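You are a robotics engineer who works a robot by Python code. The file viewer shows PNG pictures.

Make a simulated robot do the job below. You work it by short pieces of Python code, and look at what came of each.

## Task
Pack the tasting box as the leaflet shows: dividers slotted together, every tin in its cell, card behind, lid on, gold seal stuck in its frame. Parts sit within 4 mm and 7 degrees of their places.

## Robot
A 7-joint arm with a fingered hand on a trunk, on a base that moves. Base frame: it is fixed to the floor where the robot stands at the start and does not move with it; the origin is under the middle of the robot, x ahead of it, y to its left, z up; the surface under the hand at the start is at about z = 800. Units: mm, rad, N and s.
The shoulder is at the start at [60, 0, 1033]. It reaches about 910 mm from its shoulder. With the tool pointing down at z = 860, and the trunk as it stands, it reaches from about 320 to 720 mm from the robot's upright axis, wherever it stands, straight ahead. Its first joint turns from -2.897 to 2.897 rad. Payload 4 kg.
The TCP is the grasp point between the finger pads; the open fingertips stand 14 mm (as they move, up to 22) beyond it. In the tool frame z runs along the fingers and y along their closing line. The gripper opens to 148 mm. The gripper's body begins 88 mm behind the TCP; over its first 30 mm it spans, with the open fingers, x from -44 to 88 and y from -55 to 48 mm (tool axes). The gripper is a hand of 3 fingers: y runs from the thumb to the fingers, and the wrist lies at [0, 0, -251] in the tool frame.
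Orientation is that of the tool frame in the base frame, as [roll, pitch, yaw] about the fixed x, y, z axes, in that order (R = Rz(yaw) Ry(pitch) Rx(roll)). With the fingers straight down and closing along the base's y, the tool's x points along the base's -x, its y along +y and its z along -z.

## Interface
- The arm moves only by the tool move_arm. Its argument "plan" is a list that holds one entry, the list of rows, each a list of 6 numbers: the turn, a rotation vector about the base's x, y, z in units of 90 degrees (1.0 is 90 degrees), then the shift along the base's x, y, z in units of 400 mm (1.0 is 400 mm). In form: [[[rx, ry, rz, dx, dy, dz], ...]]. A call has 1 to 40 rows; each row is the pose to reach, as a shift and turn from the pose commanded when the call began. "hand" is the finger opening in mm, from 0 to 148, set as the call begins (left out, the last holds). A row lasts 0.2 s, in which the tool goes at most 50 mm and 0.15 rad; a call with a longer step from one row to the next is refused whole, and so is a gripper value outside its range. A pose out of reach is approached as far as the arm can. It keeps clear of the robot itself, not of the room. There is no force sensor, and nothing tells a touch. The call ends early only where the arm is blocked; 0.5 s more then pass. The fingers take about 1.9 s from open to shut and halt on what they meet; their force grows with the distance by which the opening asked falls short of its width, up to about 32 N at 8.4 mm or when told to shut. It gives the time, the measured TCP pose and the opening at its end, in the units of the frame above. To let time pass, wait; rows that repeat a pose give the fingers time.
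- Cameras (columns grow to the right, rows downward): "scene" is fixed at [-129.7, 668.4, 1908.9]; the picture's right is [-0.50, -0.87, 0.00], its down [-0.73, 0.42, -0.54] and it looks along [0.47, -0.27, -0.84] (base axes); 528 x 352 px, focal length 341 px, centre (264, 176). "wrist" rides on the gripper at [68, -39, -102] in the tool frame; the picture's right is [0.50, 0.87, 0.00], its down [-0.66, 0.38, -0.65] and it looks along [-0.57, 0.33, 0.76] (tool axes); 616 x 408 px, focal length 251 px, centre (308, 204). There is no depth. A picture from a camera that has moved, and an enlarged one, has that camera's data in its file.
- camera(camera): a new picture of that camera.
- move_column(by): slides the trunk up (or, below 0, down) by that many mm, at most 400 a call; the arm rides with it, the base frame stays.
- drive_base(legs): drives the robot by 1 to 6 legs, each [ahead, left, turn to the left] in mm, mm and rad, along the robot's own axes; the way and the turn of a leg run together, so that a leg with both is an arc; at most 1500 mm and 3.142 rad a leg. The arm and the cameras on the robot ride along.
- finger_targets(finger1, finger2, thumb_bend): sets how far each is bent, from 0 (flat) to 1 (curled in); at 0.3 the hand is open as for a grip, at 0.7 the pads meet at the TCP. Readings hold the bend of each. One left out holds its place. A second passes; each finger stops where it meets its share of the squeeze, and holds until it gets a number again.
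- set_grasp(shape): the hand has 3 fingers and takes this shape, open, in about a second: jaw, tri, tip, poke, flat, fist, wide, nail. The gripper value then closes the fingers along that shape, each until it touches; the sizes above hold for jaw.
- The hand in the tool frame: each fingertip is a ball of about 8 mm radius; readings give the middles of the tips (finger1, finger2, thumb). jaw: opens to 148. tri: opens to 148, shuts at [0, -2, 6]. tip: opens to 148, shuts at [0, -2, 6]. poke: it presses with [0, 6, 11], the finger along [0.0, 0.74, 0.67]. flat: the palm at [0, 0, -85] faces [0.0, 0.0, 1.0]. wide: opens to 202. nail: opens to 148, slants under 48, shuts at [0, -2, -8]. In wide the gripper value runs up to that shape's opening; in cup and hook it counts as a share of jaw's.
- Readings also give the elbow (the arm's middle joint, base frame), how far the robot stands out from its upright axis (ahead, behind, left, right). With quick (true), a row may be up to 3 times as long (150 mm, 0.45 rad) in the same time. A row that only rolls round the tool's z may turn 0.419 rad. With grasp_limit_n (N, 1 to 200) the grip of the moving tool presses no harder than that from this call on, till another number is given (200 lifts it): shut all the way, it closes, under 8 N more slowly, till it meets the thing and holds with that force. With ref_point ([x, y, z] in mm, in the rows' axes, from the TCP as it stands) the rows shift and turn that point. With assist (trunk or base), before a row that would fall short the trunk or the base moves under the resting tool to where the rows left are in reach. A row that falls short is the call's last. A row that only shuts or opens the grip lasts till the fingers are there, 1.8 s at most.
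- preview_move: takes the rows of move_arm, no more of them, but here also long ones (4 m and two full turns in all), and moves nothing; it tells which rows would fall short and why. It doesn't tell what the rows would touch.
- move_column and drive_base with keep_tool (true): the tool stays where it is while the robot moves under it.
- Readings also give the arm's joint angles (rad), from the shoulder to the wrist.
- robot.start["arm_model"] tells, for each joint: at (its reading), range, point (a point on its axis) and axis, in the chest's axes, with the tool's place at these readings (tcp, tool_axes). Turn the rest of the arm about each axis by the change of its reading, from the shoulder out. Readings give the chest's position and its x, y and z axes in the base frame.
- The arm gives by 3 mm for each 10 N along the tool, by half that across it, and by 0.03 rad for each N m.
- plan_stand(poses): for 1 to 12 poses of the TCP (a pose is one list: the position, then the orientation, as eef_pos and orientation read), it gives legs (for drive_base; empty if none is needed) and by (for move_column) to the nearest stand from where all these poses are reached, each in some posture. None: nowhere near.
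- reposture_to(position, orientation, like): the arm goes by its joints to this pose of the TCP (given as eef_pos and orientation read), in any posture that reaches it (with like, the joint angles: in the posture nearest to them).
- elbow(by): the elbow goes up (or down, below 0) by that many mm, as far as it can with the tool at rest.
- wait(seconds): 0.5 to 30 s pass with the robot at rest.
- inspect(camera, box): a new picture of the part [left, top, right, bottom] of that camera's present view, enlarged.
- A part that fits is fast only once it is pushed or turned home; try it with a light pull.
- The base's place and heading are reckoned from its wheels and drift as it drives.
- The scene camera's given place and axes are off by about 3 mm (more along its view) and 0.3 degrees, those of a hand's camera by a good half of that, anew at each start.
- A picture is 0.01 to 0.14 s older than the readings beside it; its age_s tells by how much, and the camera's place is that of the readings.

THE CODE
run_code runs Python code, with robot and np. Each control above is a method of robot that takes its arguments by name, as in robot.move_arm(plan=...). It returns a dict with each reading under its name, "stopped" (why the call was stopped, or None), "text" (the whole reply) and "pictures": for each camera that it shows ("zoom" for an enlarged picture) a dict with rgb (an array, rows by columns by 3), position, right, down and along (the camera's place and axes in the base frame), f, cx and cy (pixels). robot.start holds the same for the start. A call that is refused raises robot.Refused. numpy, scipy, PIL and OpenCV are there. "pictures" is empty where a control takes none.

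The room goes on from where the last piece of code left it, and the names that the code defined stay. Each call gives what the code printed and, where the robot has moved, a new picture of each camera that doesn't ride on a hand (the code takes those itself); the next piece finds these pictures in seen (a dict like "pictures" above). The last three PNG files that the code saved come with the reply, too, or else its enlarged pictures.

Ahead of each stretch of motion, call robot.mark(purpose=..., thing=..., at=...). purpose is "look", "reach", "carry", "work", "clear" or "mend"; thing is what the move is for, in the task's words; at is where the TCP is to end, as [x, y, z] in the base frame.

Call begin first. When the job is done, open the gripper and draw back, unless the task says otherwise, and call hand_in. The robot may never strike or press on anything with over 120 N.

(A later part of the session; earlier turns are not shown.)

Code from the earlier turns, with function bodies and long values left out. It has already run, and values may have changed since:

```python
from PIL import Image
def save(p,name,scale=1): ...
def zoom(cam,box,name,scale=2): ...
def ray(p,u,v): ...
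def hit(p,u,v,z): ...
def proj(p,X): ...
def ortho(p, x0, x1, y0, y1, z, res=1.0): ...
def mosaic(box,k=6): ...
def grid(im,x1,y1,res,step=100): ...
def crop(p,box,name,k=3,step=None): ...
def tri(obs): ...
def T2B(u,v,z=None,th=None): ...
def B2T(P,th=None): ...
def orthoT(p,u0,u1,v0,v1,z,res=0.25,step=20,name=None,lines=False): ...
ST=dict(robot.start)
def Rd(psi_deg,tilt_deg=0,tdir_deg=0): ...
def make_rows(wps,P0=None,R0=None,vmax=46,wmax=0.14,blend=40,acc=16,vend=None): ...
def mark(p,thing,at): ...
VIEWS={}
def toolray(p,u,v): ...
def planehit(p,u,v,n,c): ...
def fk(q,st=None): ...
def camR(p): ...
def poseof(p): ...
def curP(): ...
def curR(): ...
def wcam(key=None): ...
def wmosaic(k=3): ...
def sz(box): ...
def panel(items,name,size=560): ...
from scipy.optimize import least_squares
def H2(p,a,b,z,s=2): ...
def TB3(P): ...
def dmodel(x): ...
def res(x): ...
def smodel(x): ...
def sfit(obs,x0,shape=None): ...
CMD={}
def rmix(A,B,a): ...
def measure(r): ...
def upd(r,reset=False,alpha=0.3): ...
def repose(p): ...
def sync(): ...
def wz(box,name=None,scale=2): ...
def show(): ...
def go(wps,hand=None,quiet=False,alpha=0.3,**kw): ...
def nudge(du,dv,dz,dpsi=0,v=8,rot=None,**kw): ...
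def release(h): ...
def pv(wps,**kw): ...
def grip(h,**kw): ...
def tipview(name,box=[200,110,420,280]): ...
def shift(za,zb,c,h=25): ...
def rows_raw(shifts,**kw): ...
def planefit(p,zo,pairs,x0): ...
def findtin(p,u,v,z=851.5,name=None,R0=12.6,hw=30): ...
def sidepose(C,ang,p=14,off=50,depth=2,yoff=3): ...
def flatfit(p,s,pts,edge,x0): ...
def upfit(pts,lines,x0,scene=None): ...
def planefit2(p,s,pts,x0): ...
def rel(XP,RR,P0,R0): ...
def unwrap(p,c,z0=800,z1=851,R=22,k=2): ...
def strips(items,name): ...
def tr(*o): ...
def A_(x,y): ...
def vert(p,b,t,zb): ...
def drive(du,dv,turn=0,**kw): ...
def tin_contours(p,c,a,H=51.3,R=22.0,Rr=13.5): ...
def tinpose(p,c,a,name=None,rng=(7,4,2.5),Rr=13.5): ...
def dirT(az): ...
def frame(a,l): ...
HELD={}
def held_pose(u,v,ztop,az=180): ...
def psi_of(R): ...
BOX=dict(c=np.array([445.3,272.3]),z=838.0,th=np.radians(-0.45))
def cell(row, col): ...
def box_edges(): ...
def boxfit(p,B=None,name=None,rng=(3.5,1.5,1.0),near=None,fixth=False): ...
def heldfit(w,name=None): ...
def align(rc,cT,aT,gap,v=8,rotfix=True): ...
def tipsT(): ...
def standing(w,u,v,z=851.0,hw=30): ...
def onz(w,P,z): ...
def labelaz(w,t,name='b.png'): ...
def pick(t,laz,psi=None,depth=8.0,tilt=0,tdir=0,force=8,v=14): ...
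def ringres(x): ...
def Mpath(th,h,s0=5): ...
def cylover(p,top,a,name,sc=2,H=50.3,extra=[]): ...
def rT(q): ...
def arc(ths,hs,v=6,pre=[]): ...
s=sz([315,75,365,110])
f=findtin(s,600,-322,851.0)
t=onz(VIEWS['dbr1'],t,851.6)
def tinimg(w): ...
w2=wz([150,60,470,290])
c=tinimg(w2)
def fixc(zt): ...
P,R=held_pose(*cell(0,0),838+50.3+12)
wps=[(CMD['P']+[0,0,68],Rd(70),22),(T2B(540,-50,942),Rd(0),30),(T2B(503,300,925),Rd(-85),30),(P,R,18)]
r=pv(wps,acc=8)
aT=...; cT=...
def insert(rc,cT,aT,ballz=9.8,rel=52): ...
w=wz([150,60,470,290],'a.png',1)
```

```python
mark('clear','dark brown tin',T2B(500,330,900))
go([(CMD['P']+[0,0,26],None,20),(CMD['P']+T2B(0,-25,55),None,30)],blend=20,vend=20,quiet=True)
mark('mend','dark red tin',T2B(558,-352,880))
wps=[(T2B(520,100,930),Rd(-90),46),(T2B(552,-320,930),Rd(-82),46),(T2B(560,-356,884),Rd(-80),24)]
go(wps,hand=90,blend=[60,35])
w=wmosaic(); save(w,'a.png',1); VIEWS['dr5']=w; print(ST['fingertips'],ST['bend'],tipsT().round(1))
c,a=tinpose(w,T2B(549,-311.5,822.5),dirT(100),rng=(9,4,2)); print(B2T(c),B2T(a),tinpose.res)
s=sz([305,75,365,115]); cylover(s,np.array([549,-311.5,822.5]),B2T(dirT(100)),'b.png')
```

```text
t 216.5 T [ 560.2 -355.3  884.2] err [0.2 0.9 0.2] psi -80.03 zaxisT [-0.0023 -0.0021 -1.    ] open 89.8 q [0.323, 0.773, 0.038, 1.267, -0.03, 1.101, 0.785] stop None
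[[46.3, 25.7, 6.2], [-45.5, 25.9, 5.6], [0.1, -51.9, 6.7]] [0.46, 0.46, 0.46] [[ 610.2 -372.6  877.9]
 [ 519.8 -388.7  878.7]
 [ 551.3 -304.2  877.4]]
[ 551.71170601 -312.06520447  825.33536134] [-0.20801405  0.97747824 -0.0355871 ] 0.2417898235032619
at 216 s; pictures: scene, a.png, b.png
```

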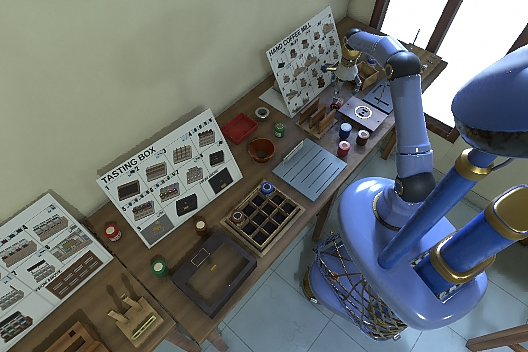

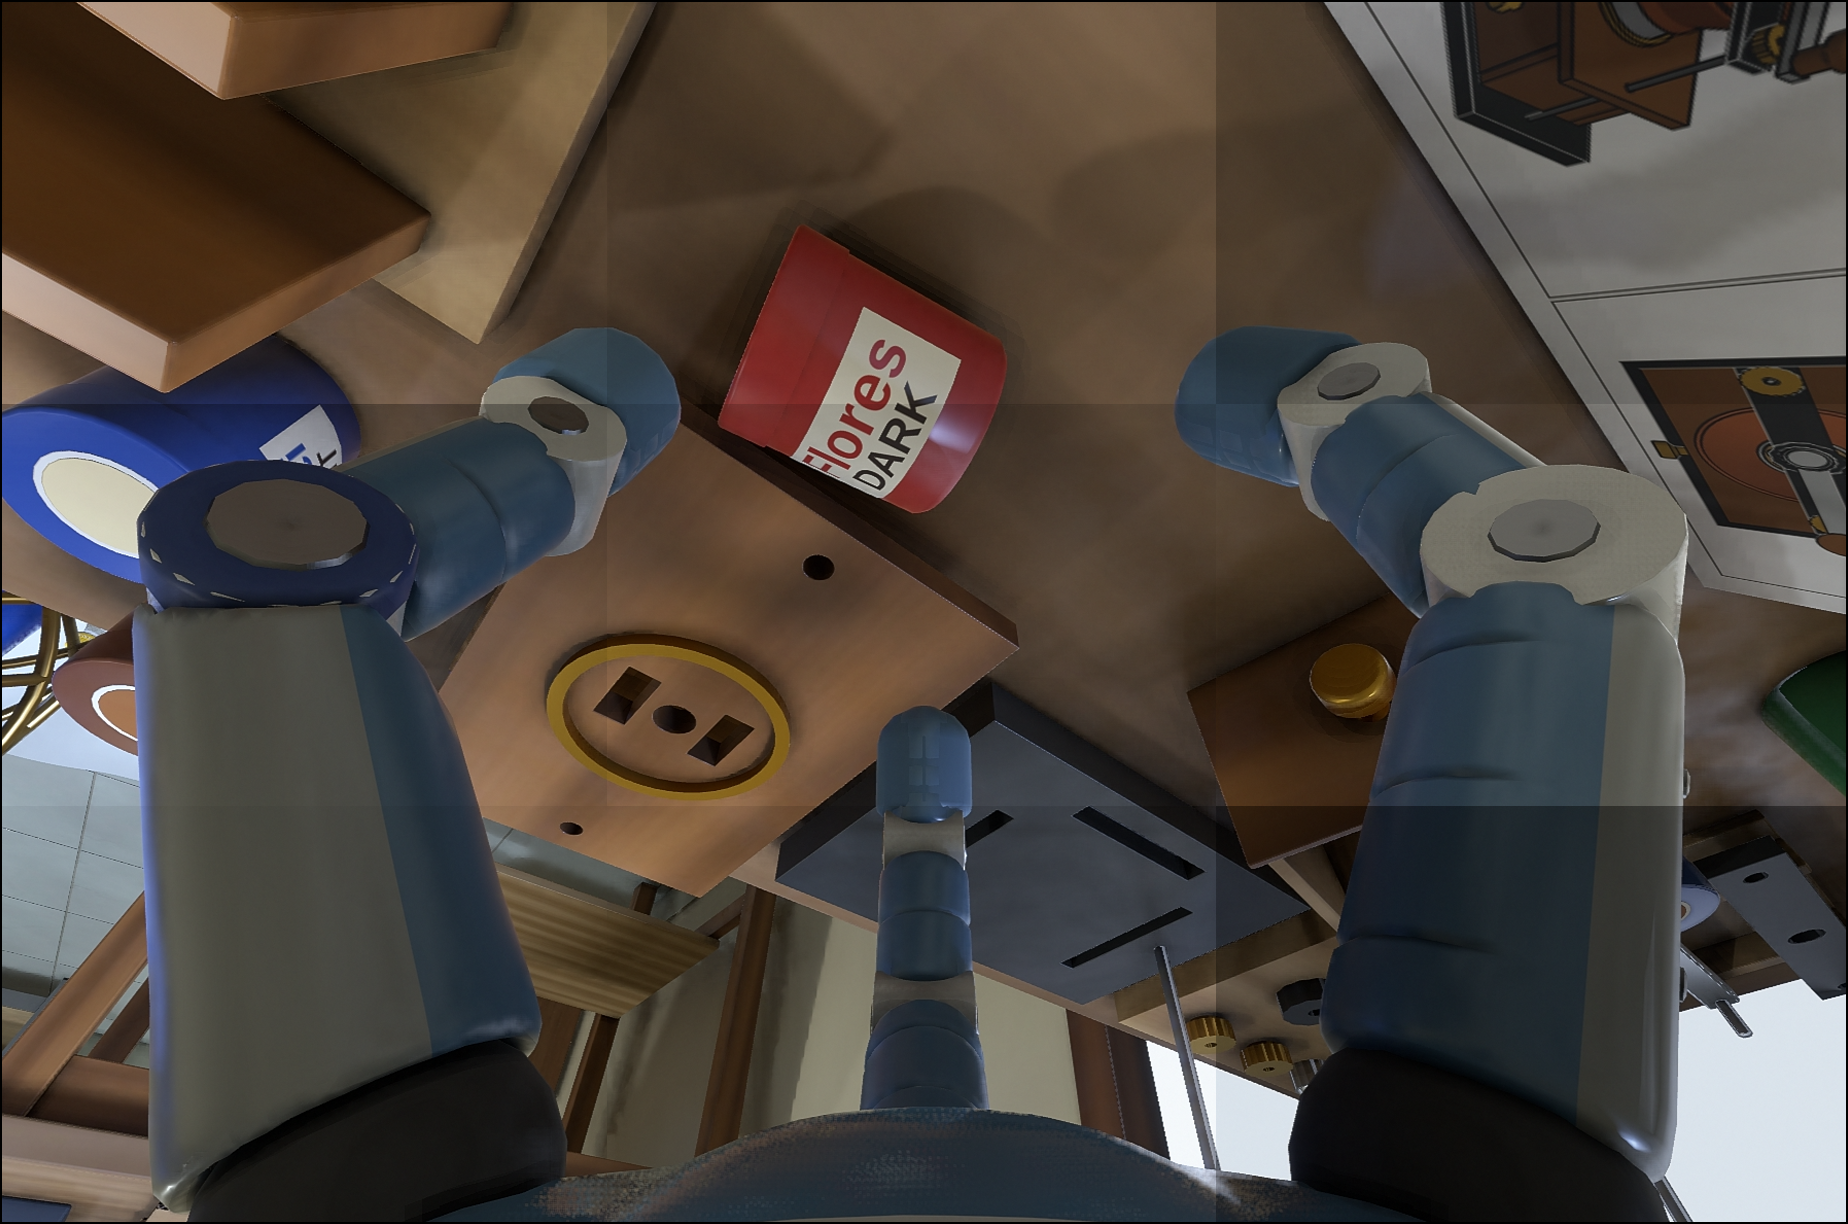

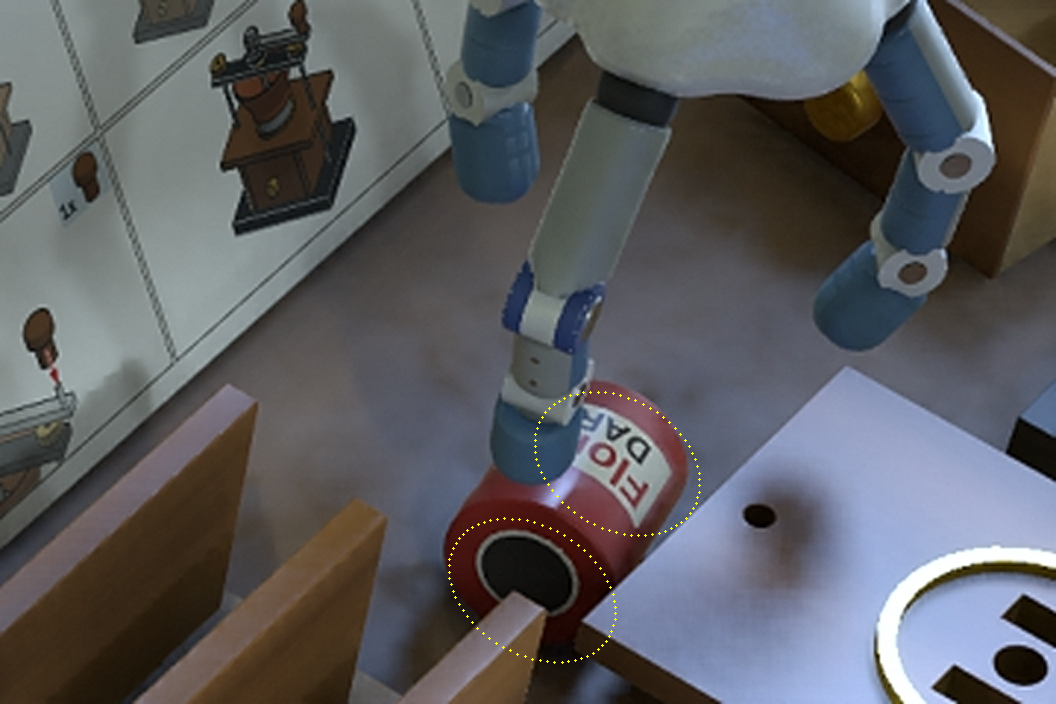

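```python
o=np.array(w['position']); Ri=curR().inv(); ot=Ri.apply(o-curP())
def toolhit(q,xp):
    d=Ri.apply(TB3(H2(w,q[0],q[1],800,1))-o); return ot+d*(xp-ot[0])/d[0]
print('PIP',toolhit((288,524),12.5),'DIP',toolhit((556,414),9.5),'PIP outer',toolhit((138,530),11))
print('board ends',H2(w,168,343,885,1),H2(w,165,392,885,1),H2(w,225,98,885,1),'top board',H2(w,1017,650,832,1),H2(w,700,897,832,1),'knob',H2(w,1350,680,840,1))
top=np.array([550.5,-313,823.]); a2=B2T(dirT(102)); p=wz([220,60,360,180]); cylover(p,top,a2,'a.png')
```

```text
PIP [ 12.5        -66.80726696 -51.13546879] DIP [  9.5        -57.46403704 -16.56786539] PIP outer [ 11.         -74.17541241 -55.43579997]
board ends [ 524.85 -251.19  885.  ] [ 516.24 -251.82  885.  ] [ 561.74 -252.32  885.  ] top board [ 524.18 -419.65  832.  ] [ 343.56 -418.44  832.  ] knob [ 580.41 -493.13  840.  ]
at 216 s; pictures: a.png
```

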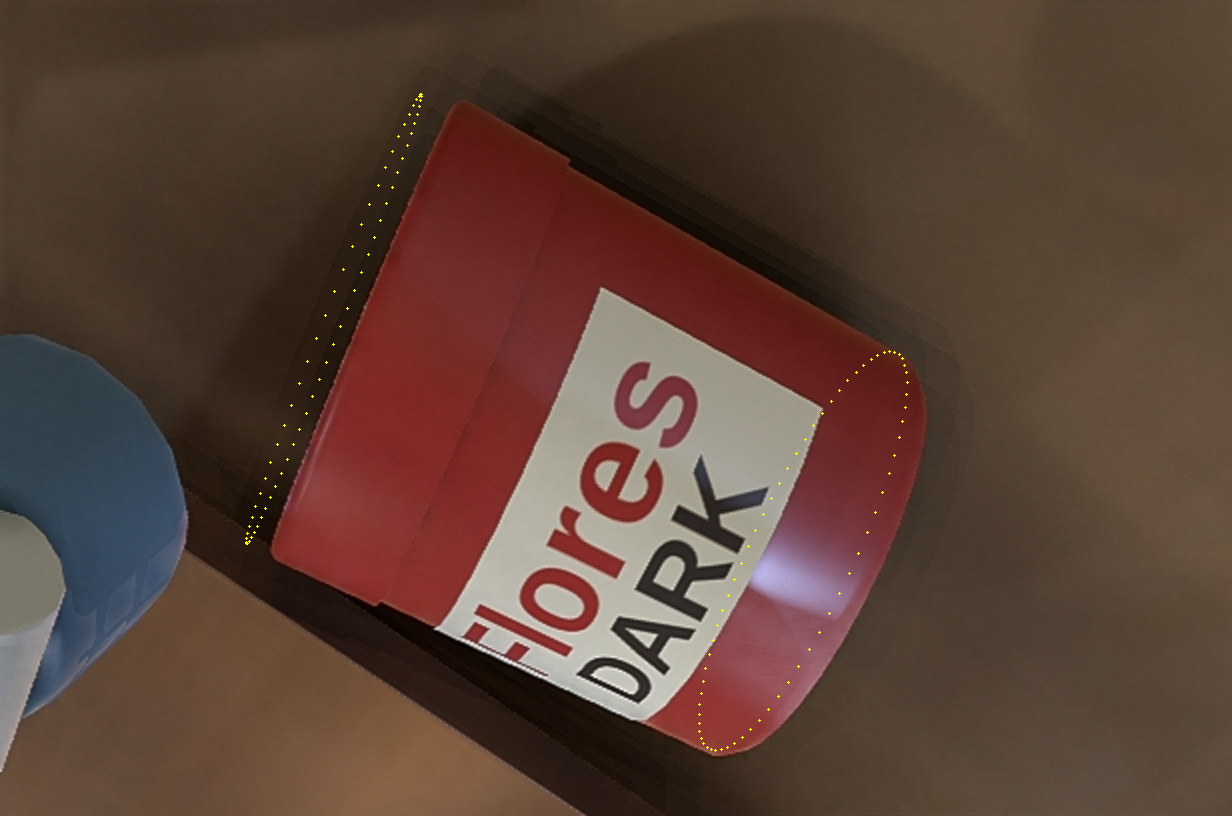

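```python
top=np.array([551,-315.3,823.]); Rp=Rd(-78,8.6,215.5); th_t=np.array(ST['fingertips'][2])
def thumb_at(Q): return TB3(np.array(Q,float))-Rp.apply(th_t)
q0=np.r_[(top+a2*13)[:2],832.]; q1=q0-a2*89
for q in (q0,q1): print([B2T(thumb_at(q)+Rp.apply(t)).round(1) for t in ST['fingertips']])
go([(thumb_at(q0+[0,0,22]),Rp,14),(thumb_at(q0),Rp,10),(thumb_at(q1),Rp,9)],blend=[8,3],acc=8)
w=wmosaic(); save(w,'a.png',1); VIEWS['dr6']=w
p=wz([190,70,400,210]); cylover(p,top-a2*85,a2,'b.png',extra=list(tipsT()))
```

```text
[array([ 609.6, -368.9,  830.8]), array([ 520.7, -387.6,  844. ]), array([ 548.3, -302.6,  832. ])]
[array([ 628.1, -456. ,  830.8]), array([ 539.2, -474.6,  844. ]), array([ 566.8, -389.6,  832. ])]
t 220.0 T [ 577.8 -440.3  841.9] err [-0.9 -0.8  0.2] psi -77.72 zaxisT [-0.1236 -0.0843 -0.9887] open 90.2 q [0.326, 1.145, -0.028, 0.688, -0.119, 1.354, 0.721] stop None
at 220 s; pictures: scene, a.png, b.png
```

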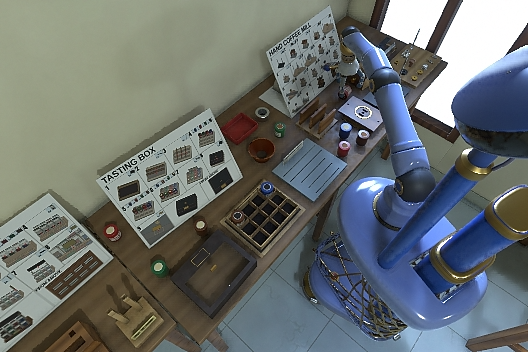

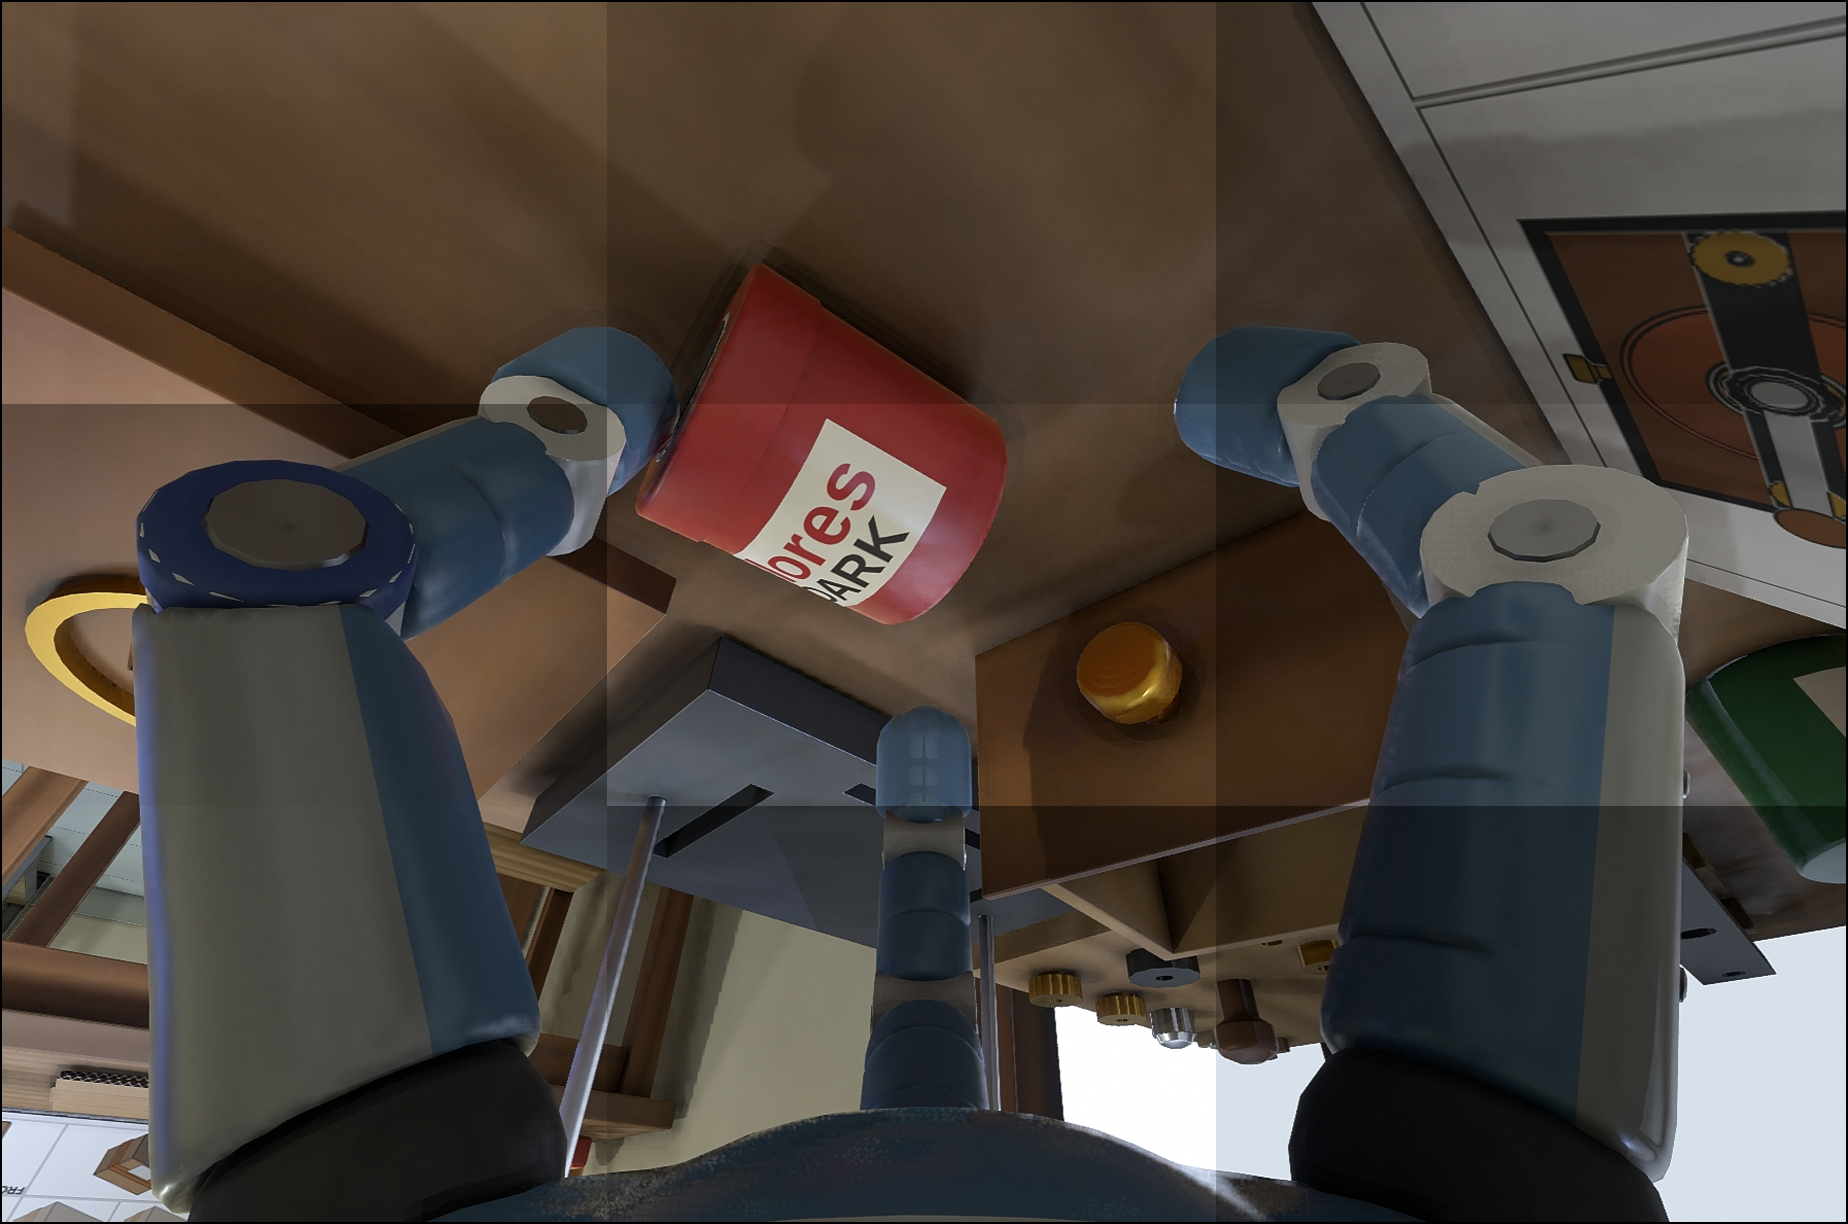

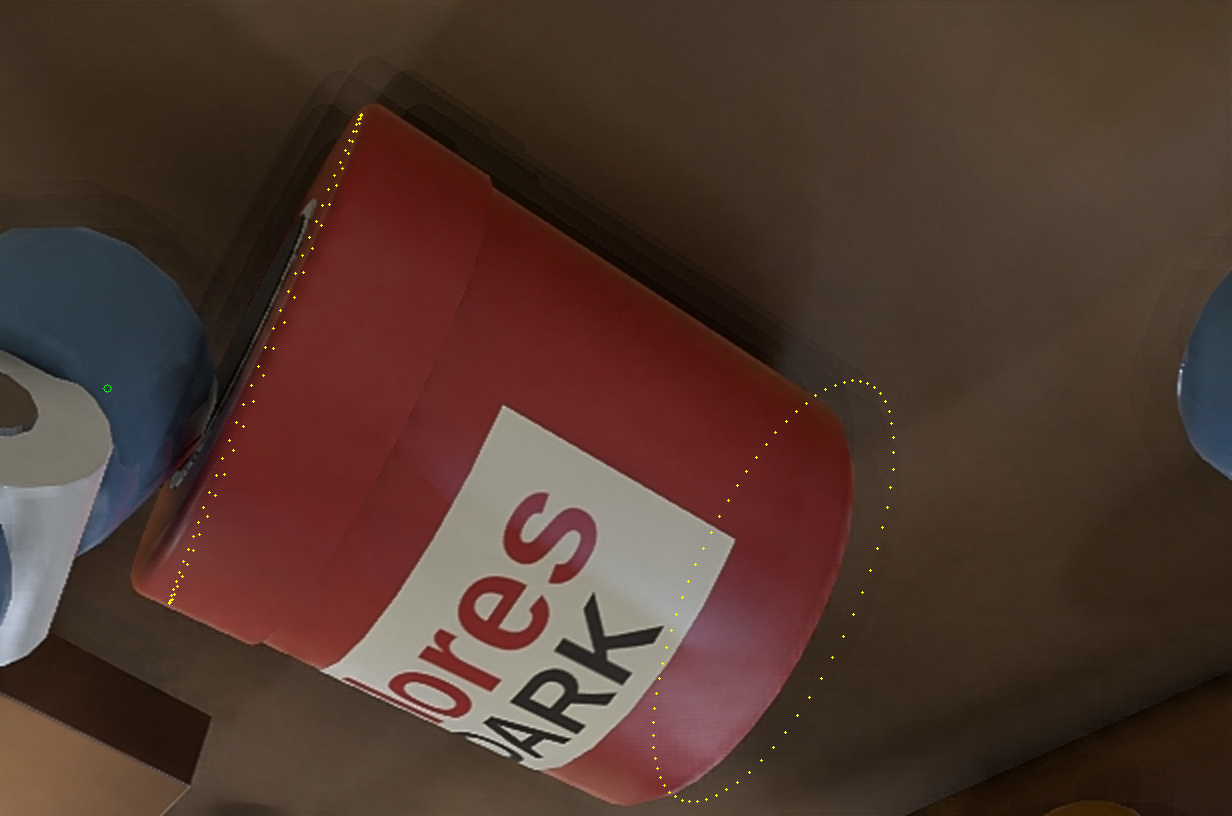

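```python
o=B2T(np.array(p['position']))
sidesB=np.array([(500,193),(660,298),(815,402),(275,648),(440,722),(605,798)])/2; sidesL=np.array([(385,108),(485,172),(145,598),(255,642)])/2
bot=np.array([(852,480),(840,575),(800,665),(740,742),(680,790)])/2; tp=np.array([(335,160),(300,225),(160,510)])/2
def f(x):
    c=np.array([x[0],x[1],x[3]]); a=np.array([np.cos(x[2]),np.sin(x[2]),0]); r=[]
    for S,R_ in((sidesB,21.4),(sidesL,22)):
        for q in S: n=np.cross(rT(q),a); n/=np.linalg.norm(n); r.append(abs((c-o)@n)-R_)
    b=c-a*x[4]
    for q in bot: d=rT(q); Q=o+d*((b-o)@a/(d@a)); r.append((np.linalg.norm(Q-b)-20.8)*abs(d@a))
    for q in tp: d=rT(q); r.append(((o+d*((c-o)@d))-c)@a-0.6)
    return r+[(x[3]-822.7)*0.3,(x[4]-50)*0.5]
r=least_squares(f,[568.5,-398.5,np.radians(97),822.7,50]); print(r.x,np.degrees(r.x[2]),np.round(r.fun,1))
a2=np.array([np.cos(r.x[2]),np.sin(r.x[2]),0]); top=np.array([r.x[0],r.x[1],r.x[3]]); cylover(p,top,a2,'a.png')
psi=np.degrees(r.x[2])-180; pin=top-a2*23; print('pinch',pin,psi)
Rq=Rd(psi); Pq=TB3(pin+a2*16+[0,0,5.5-1.0]); print(B2T(Pq))
for rr in (43,32): print([B2T(Pq+Rq.apply([s*0.866*rr,rr/2,6])).round(1) for s in(1,-1)],B2T(Pq+Rq.apply([0,-rr,6])).round(1))
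```

```text
[ 570.75246668 -396.30539597    1.67469881  825.01890115   48.94675052] 95.95317363276322 [ 0.2  0.2  0.   0.3  0.1  0.   0.2  0.3  0.5 -0.  -0.3  0.   0.1 -0.2
 -0.2 -0.1 -0.  -0.1  0.7 -0.5]
pinch [ 573.1379262  -419.18135678  825.01890115] -84.04682636723678
[ 571.4784761  -403.26764492  829.51890115]
[array([ 610.7, -420.8,  823.5]), array([ 536.7, -428.5,  823.5])] [ 567.  -360.5  823.5]
[array([ 600.7, -416.3,  823.5]), array([ 545.6, -422.1,  823.5])] [ 568.2 -371.4  823.5]
at 220 s; pictures: a.png
```

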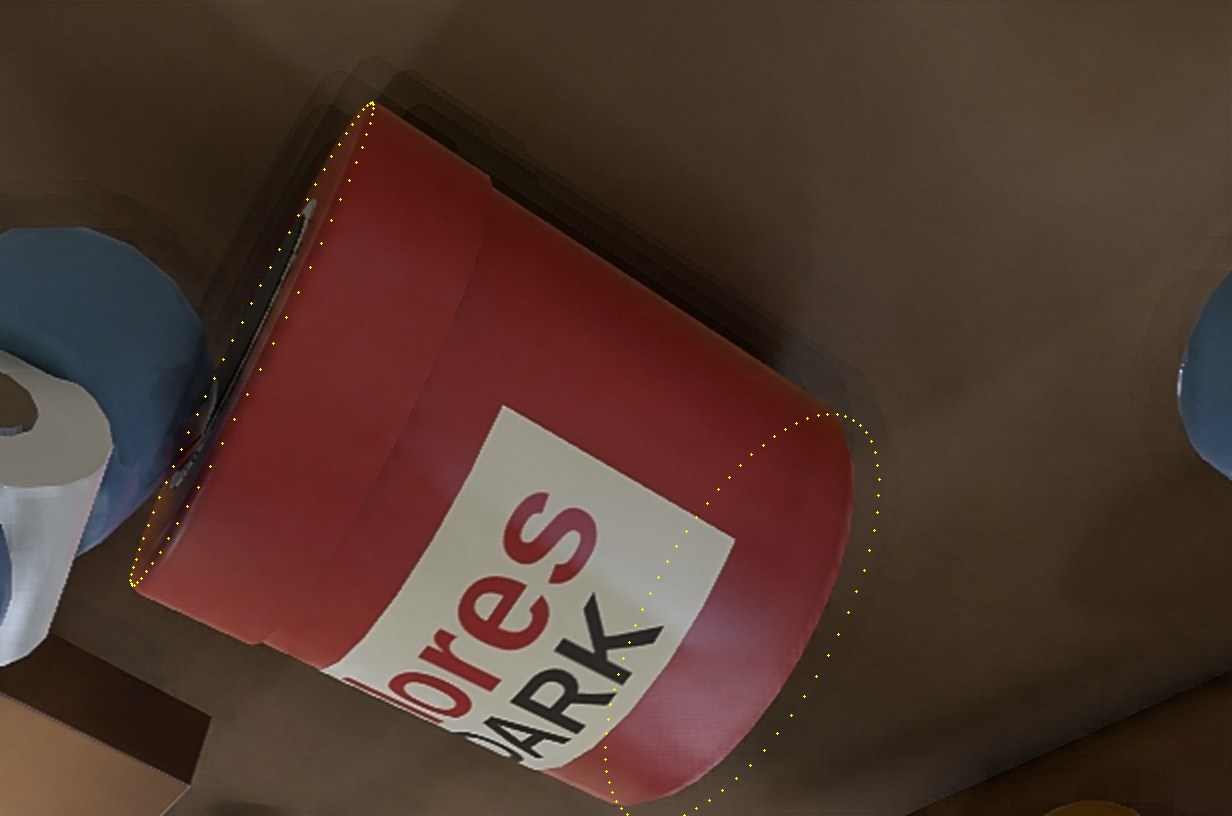

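```python
tin_contours.__defaults__=(50.0,22.0,13.7)
top=np.array([569.4,-396.6,822.3]); pin=top-a2*23.5; Pq=TB3(pin+a2*16+[0,0,5.0])
go([(CMD['P']+TB3(a2*15),None,10)],vend=8,quiet=True,alpha=0)
go([(Pq-TB3(a2*8)+[0,0,3],Rq,10),(Pq,Rq,6)],hand=66,blend=6)
print(ST['fingertips'],ST['bend'],tipsT().round(1))
p=wz([210,70,420,210]); cylover(p,top,a2,'a.png',extra=list(tipsT()),H=50)
```

```text
t 222.0 T [ 570.9 -404.5  826.7] err [ 0.9 -0.5 -0.8] psi -84.06 zaxisT [ 0.0028 -0.0049 -1.    ] open 61.2 q [0.365, 0.97, 0.019, 1.077, -0.019, 1.087, 0.792] stop None
[[31.6, 17.6, 5.4], [-31.6, 17.7, 5.8], [0.4, -38.1, 6.1]] [0.55, 0.55, 0.53] [[ 604.2 -418.7  821.4]
 [ 541.3 -425.4  820.9]
 [ 567.4 -366.6  820.4]]
at 222 s; pictures: scene, a.png
```

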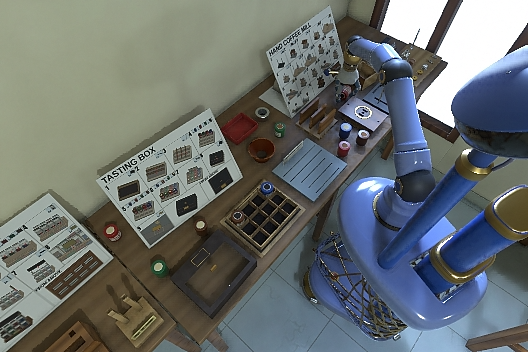

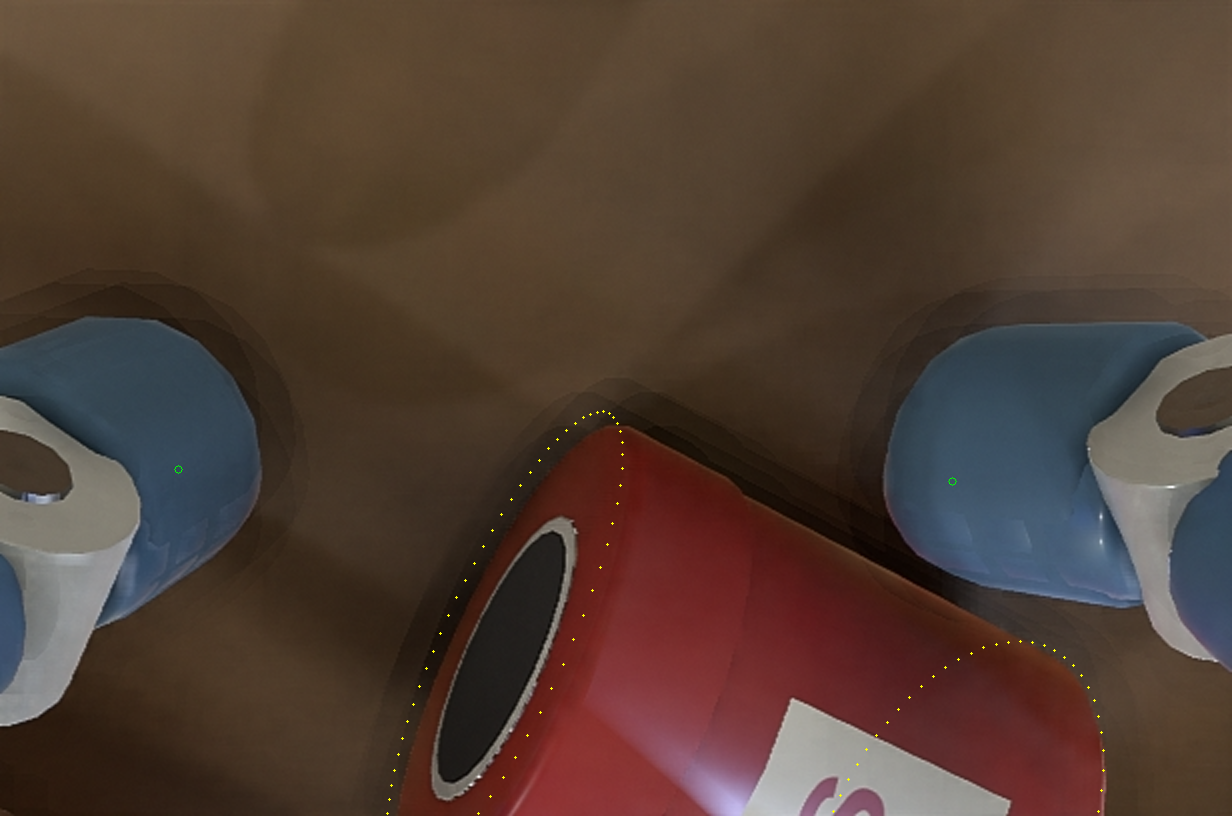

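```python
r=upd(robot.finger_targets(finger1=0.62,finger2=0.62),alpha=0); print(ST['fingertips'],ST['bend'],ST['opening'],r['stopped'])
p0=wz([210,100,420,240])
go([(CMD['P']+T2B(0,4,22),None,7)],acc=6); print(ST['fingertips'],ST['bend'])
p1=wz([210,100,420,240]); Image.fromarray(np.hstack([p0['rgb'],p1['rgb']]).astype(np.uint8)).save('a.png')
c,a=tinpose(p1,TB3(top+[0,4,22]),TB3(a2),'b.png',rng=(8,4,2)); print(B2T(c),B2T(a),tinpose.res)
```

```text
[[28.2, 13.0, 7.5], [-27.5, 12.7, 8.6], [0.0, -40.8, 5.4]] [0.57, 0.57, 0.52] 45.9 None
t 224.4 T [ 570.4 -400.8  848.9] err [-0.  -0.7 -0.2] psi -84.06 zaxisT [ 0.0023 -0.0065 -1.    ] open 46.0 q [0.36, 0.934, 0.017, 1.073, -0.017, 1.127, 0.794] stop None
[[28.2, 13.0, 7.5], [-27.5, 12.7, 8.6], [0.0, -40.8, 5.4]] [0.57, 0.57, 0.52]
[ 563.69563578 -395.98090727  840.26768792] [-0.20637362  0.97846955  0.00269534] 0.660377560796019
at 224 s; pictures: scene, a.png, b.png
```

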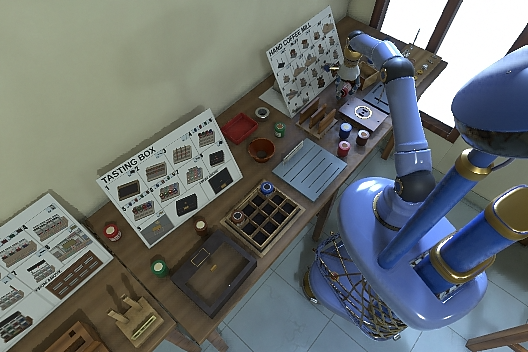

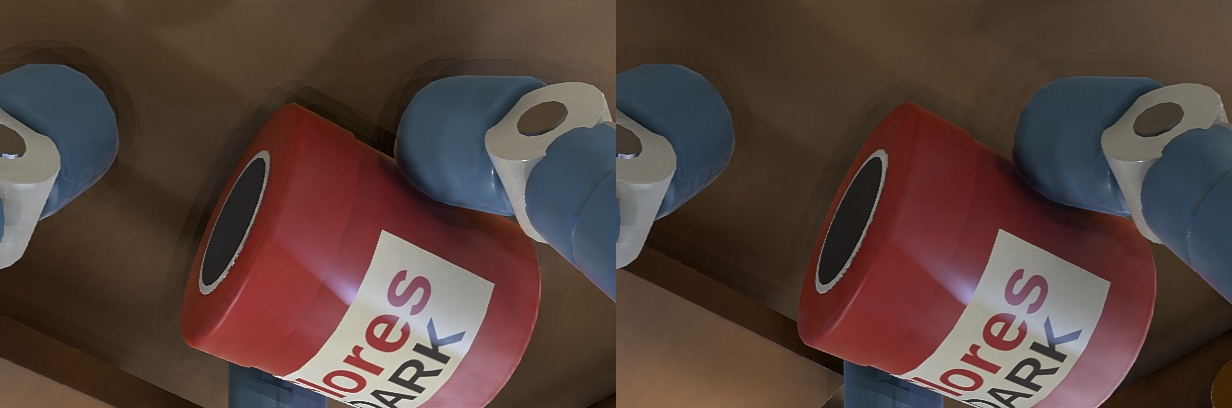

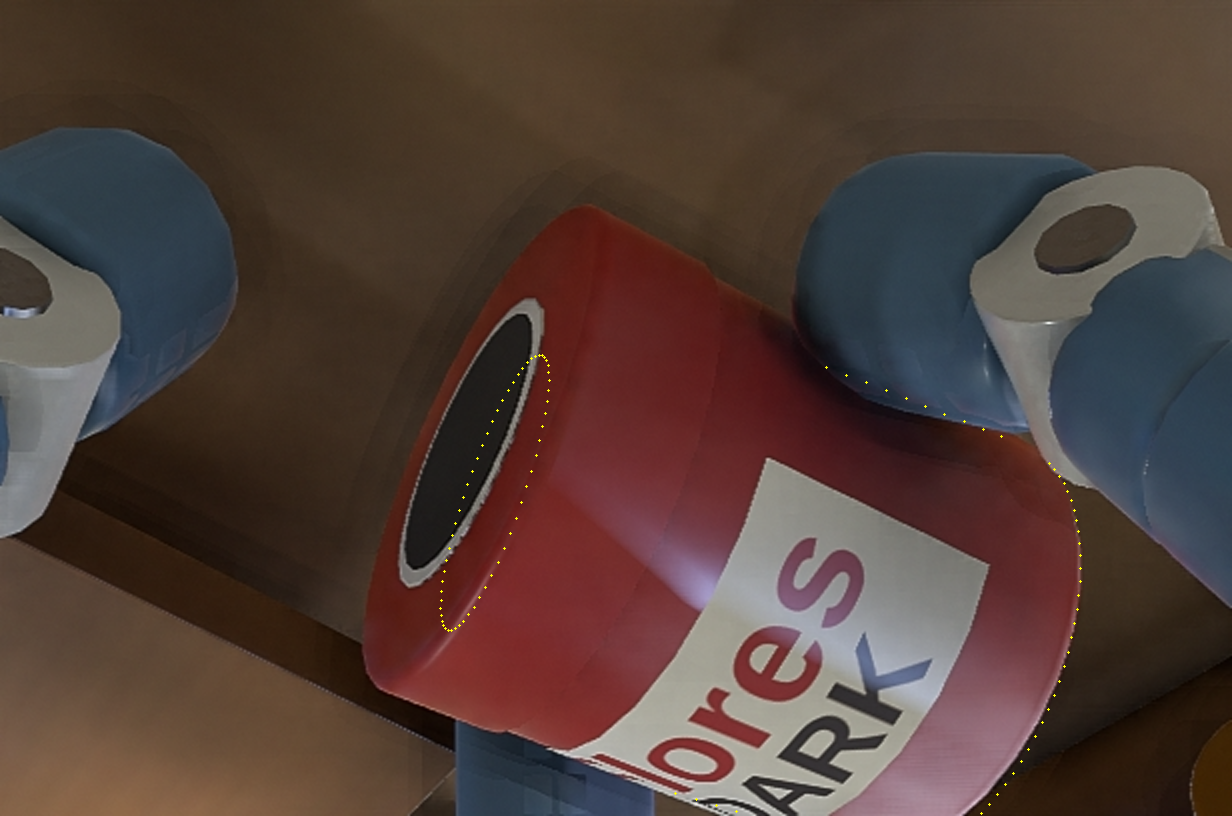

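```python
PIN=np.array([0.3,12.9,7.5])
def pinpose(u,v,z,R): return (T2B(u,v,z)-R.apply(PIN),R)
wps=[(*pinpose(585,-400,872,Rd(-95,5,0)),12),(*pinpose(610,-385,875,Rd(-140,30,0)),14),(*pinpose(624,-378,856,Rd(-175,58,0)),12),(*pinpose(625,-378,840,Rd(-180,65,0)),8)]
r=pv(wps,acc=8,wmax=0.11)
XP,RR=make_rows(wps,P0=CMD['P'],R0=CMD['R'],acc=8,wmax=0.11)
for P_,R_ in list(zip(XP,RR))[::2]:
    pts=[B2T(P_+R_.apply(t)).round(0) for t in ([0,39.5,29],[55,32,-50],[-55,32,-50],[0,48,-88],[68,-39,-102],[0,0,-251])]; print(*pts)
```

```text
24 rows; every row is in reach
fingertips at the last pose, as now bent (base frame): [[723.0, -179.0, 840.0], [705.0, -126.0, 840.0], [734.0, -146.0, 890.0]]
[ 575. -439.  823.] [ 629. -426.  902.] [ 519. -436.  901.] [ 575. -447.  940.] [ 635. -354.  954.] [ 570. -399. 1103.]
[ 580. -433.  836.] [ 631. -425.  918.] [ 521. -426.  913.] [ 574. -441.  953.] [ 641. -354.  970.] [ 567. -394. 1116.]
[ 586. -426.  848.] [ 633. -426.  933.] [ 524. -411.  920.] [ 572. -435.  964.] [ 649. -358.  988.] [ 560. -389. 1127.]
[ 589. -420.  849.] [ 625. -433.  937.] [ 523. -399.  916.] [ 561. -433.  962.] [ 647. -372.  998.] [ 541. -393. 1126.]
[ 592. -415.  848.] [ 617. -438.  939.] [ 525. -385.  910.] [ 551. -427.  957.] [ 643. -385. 1005.] [ 521. -392. 1121.]
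[ 597. -409.  846.] [ 607. -441.  937.] [ 529. -370.  904.] [ 543. -418.  950.] [ 635. -396. 1008.] [ 503. -387. 1112.]
[ 601. -402.  843.] [ 596. -441.  931.] [ 536. -355.  896.] [ 536. -408.  940.] [ 624. -406. 1008.] [ 484. -379. 1099.]
[ 609. -395.  837.] [ 587. -442.  918.] [ 543. -346.  887.] [ 530. -403.  923.] [ 607. -420. 1002.] [ 461. -385. 1078.]
[ 616. -389.  830.] [ 578. -441.  902.] [ 550. -337.  878.] [ 526. -396.  905.] [ 589. -431.  989.] [ 439. -386. 1050.]
[ 623. -383.  824.] [ 570. -437.  884.] [ 557. -329.  870.] [ 524. -387.  886.] [ 570. -439.  973.] [ 419. -381. 1020.]
[ 630. -379.  817.] [ 566. -434.  866.] [ 563. -324.  860.] [ 524. -380.  868.] [ 557. -443.  954.] [ 406. -377.  991.]
[ 633. -378.  808.] [ 565. -433.  850.] [ 565. -323.  849.] [ 524. -378.  852.] [ 549. -445.  937.] [ 398. -378.  966.]
at 224 s; pictures: scene
```

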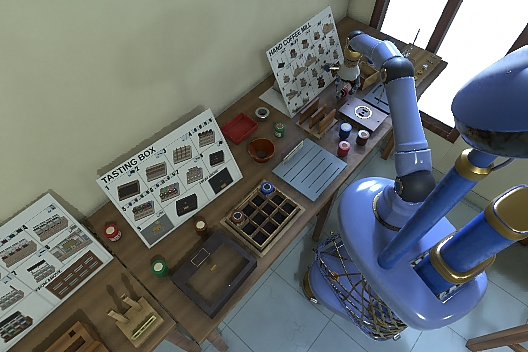

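```python
go(wps,acc=8,wmax=0.11); print(ST['fingertips'],ST['bend'],B2T(np.array(ST['elbow'])))
w=wmosaic(); save(w,'a.png',1)
c,a=tinpose(w,curP()+curR().apply([0.5,-11.5,4]),curR().apply([0,-1,0]),rng=(8,4,2)); cT,aT=B2T(c),B2T(a); print(cT,aT,tinpose.res)
s=sz([305,65,385,118]); cylover(s,cT,aT,'b.png',H=50)
```

```text
t 229.7 T [ 622.4 -377.8  855.5] err [-1.6 -0.1  0.8] psi -180.49 zaxisT [ 9.075e-01  4.000e-04 -4.202e-01] open 46.2 q [1.375, 1.407, 1.229, 1.801, 1.061, -0.08, 0.623] stop None
[[27.2, 13.4, 8.1], [-27.5, 12.7, 8.6], [0.0, -40.8, 5.4]] [0.57, 0.57, 0.52] [  92.31816324 -352.03523508 1075.        ]
[ 630.31567535 -378.64470657  864.04607186] [ 0.39449469 -0.01050219  0.9188382 ] 0.39395965109465064
at 230 s; pictures: scene, a.png, b.png
```

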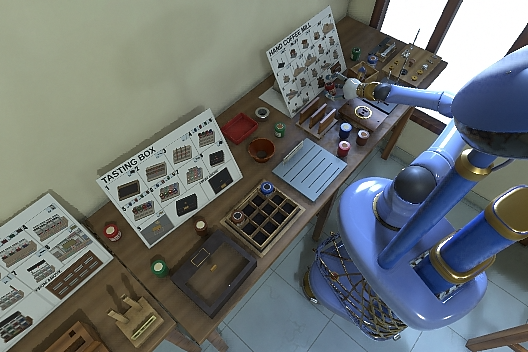

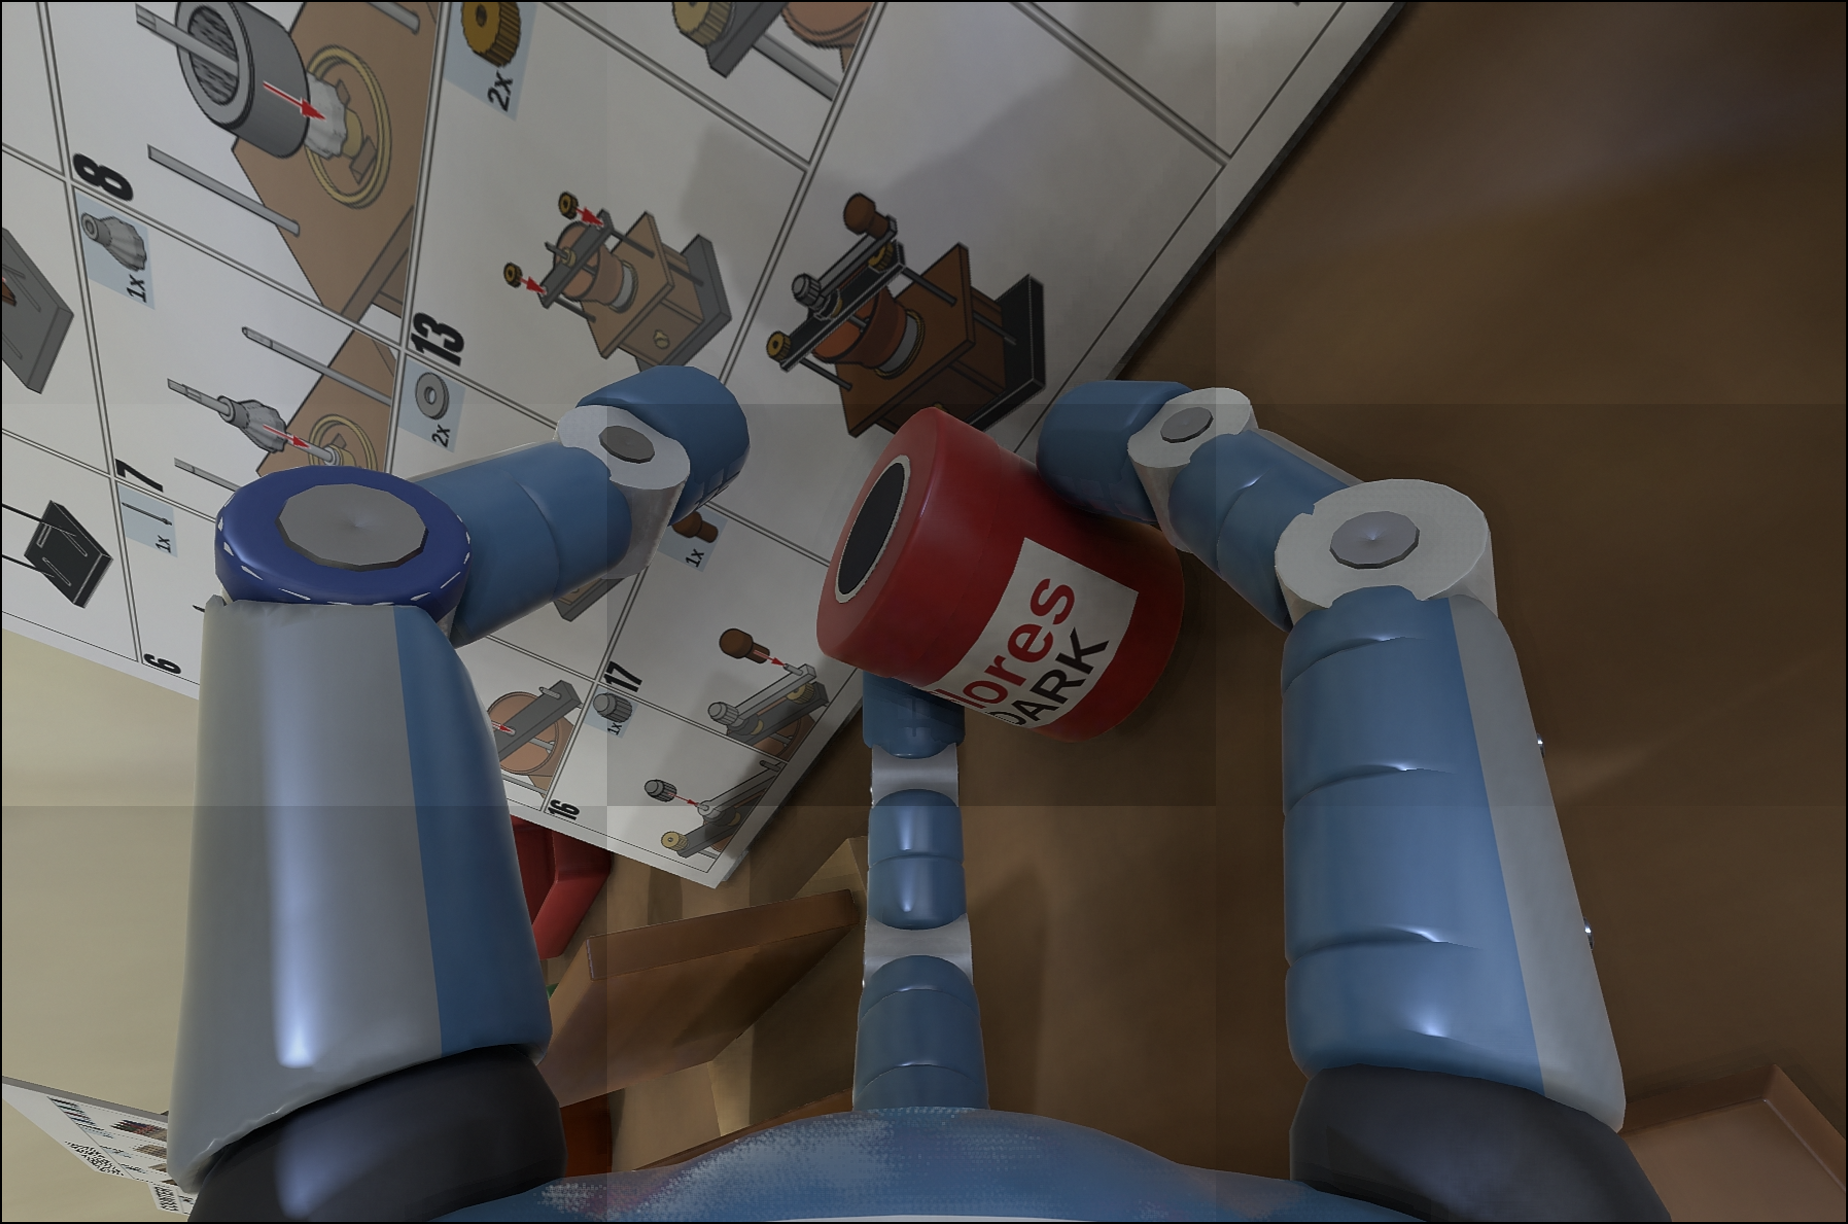

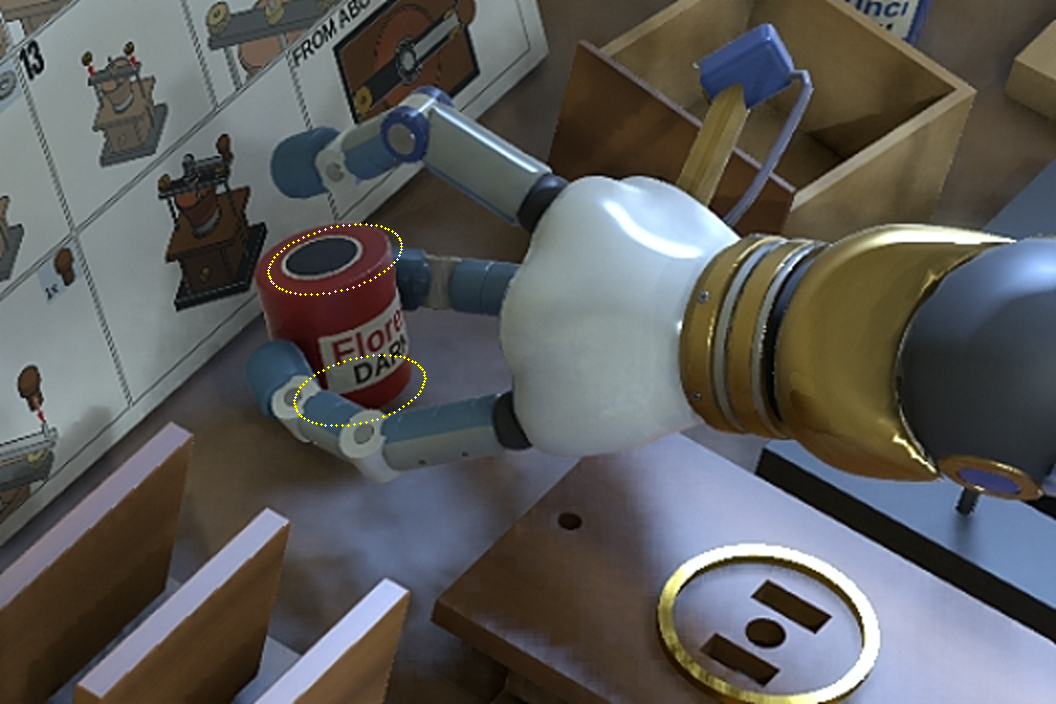

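```python
nudge(0,0,-9.5,v=4,alpha=0)
release(70); upd(robot.wait(seconds=0.5),alpha=0)
w=wmosaic(); save(w,'a.png',1); t=standing(w,612,-378,851); print(tipsT().round(1))
s=sz([305,65,385,118]); save(s,'b.png',2)
```

```text
t 230.4 T [ 622.9 -378.5  845.8] err [-0.4 -1.1  0.3] psi -180.37 zaxisT [ 0.9074  0.001  -0.4203] open 46.2 q [1.375, 1.436, 1.227, 1.792, 1.042, -0.086, 0.614] stop None
tin at [ 601.92 -378.76  851.04] score 0.95
[[ 619.1 -415.4  823.1]
 [ 619.7 -341.   824.4]
 [ 647.1 -378.9  883.6]]
at 232 s; pictures: scene, a.png, b.png
```

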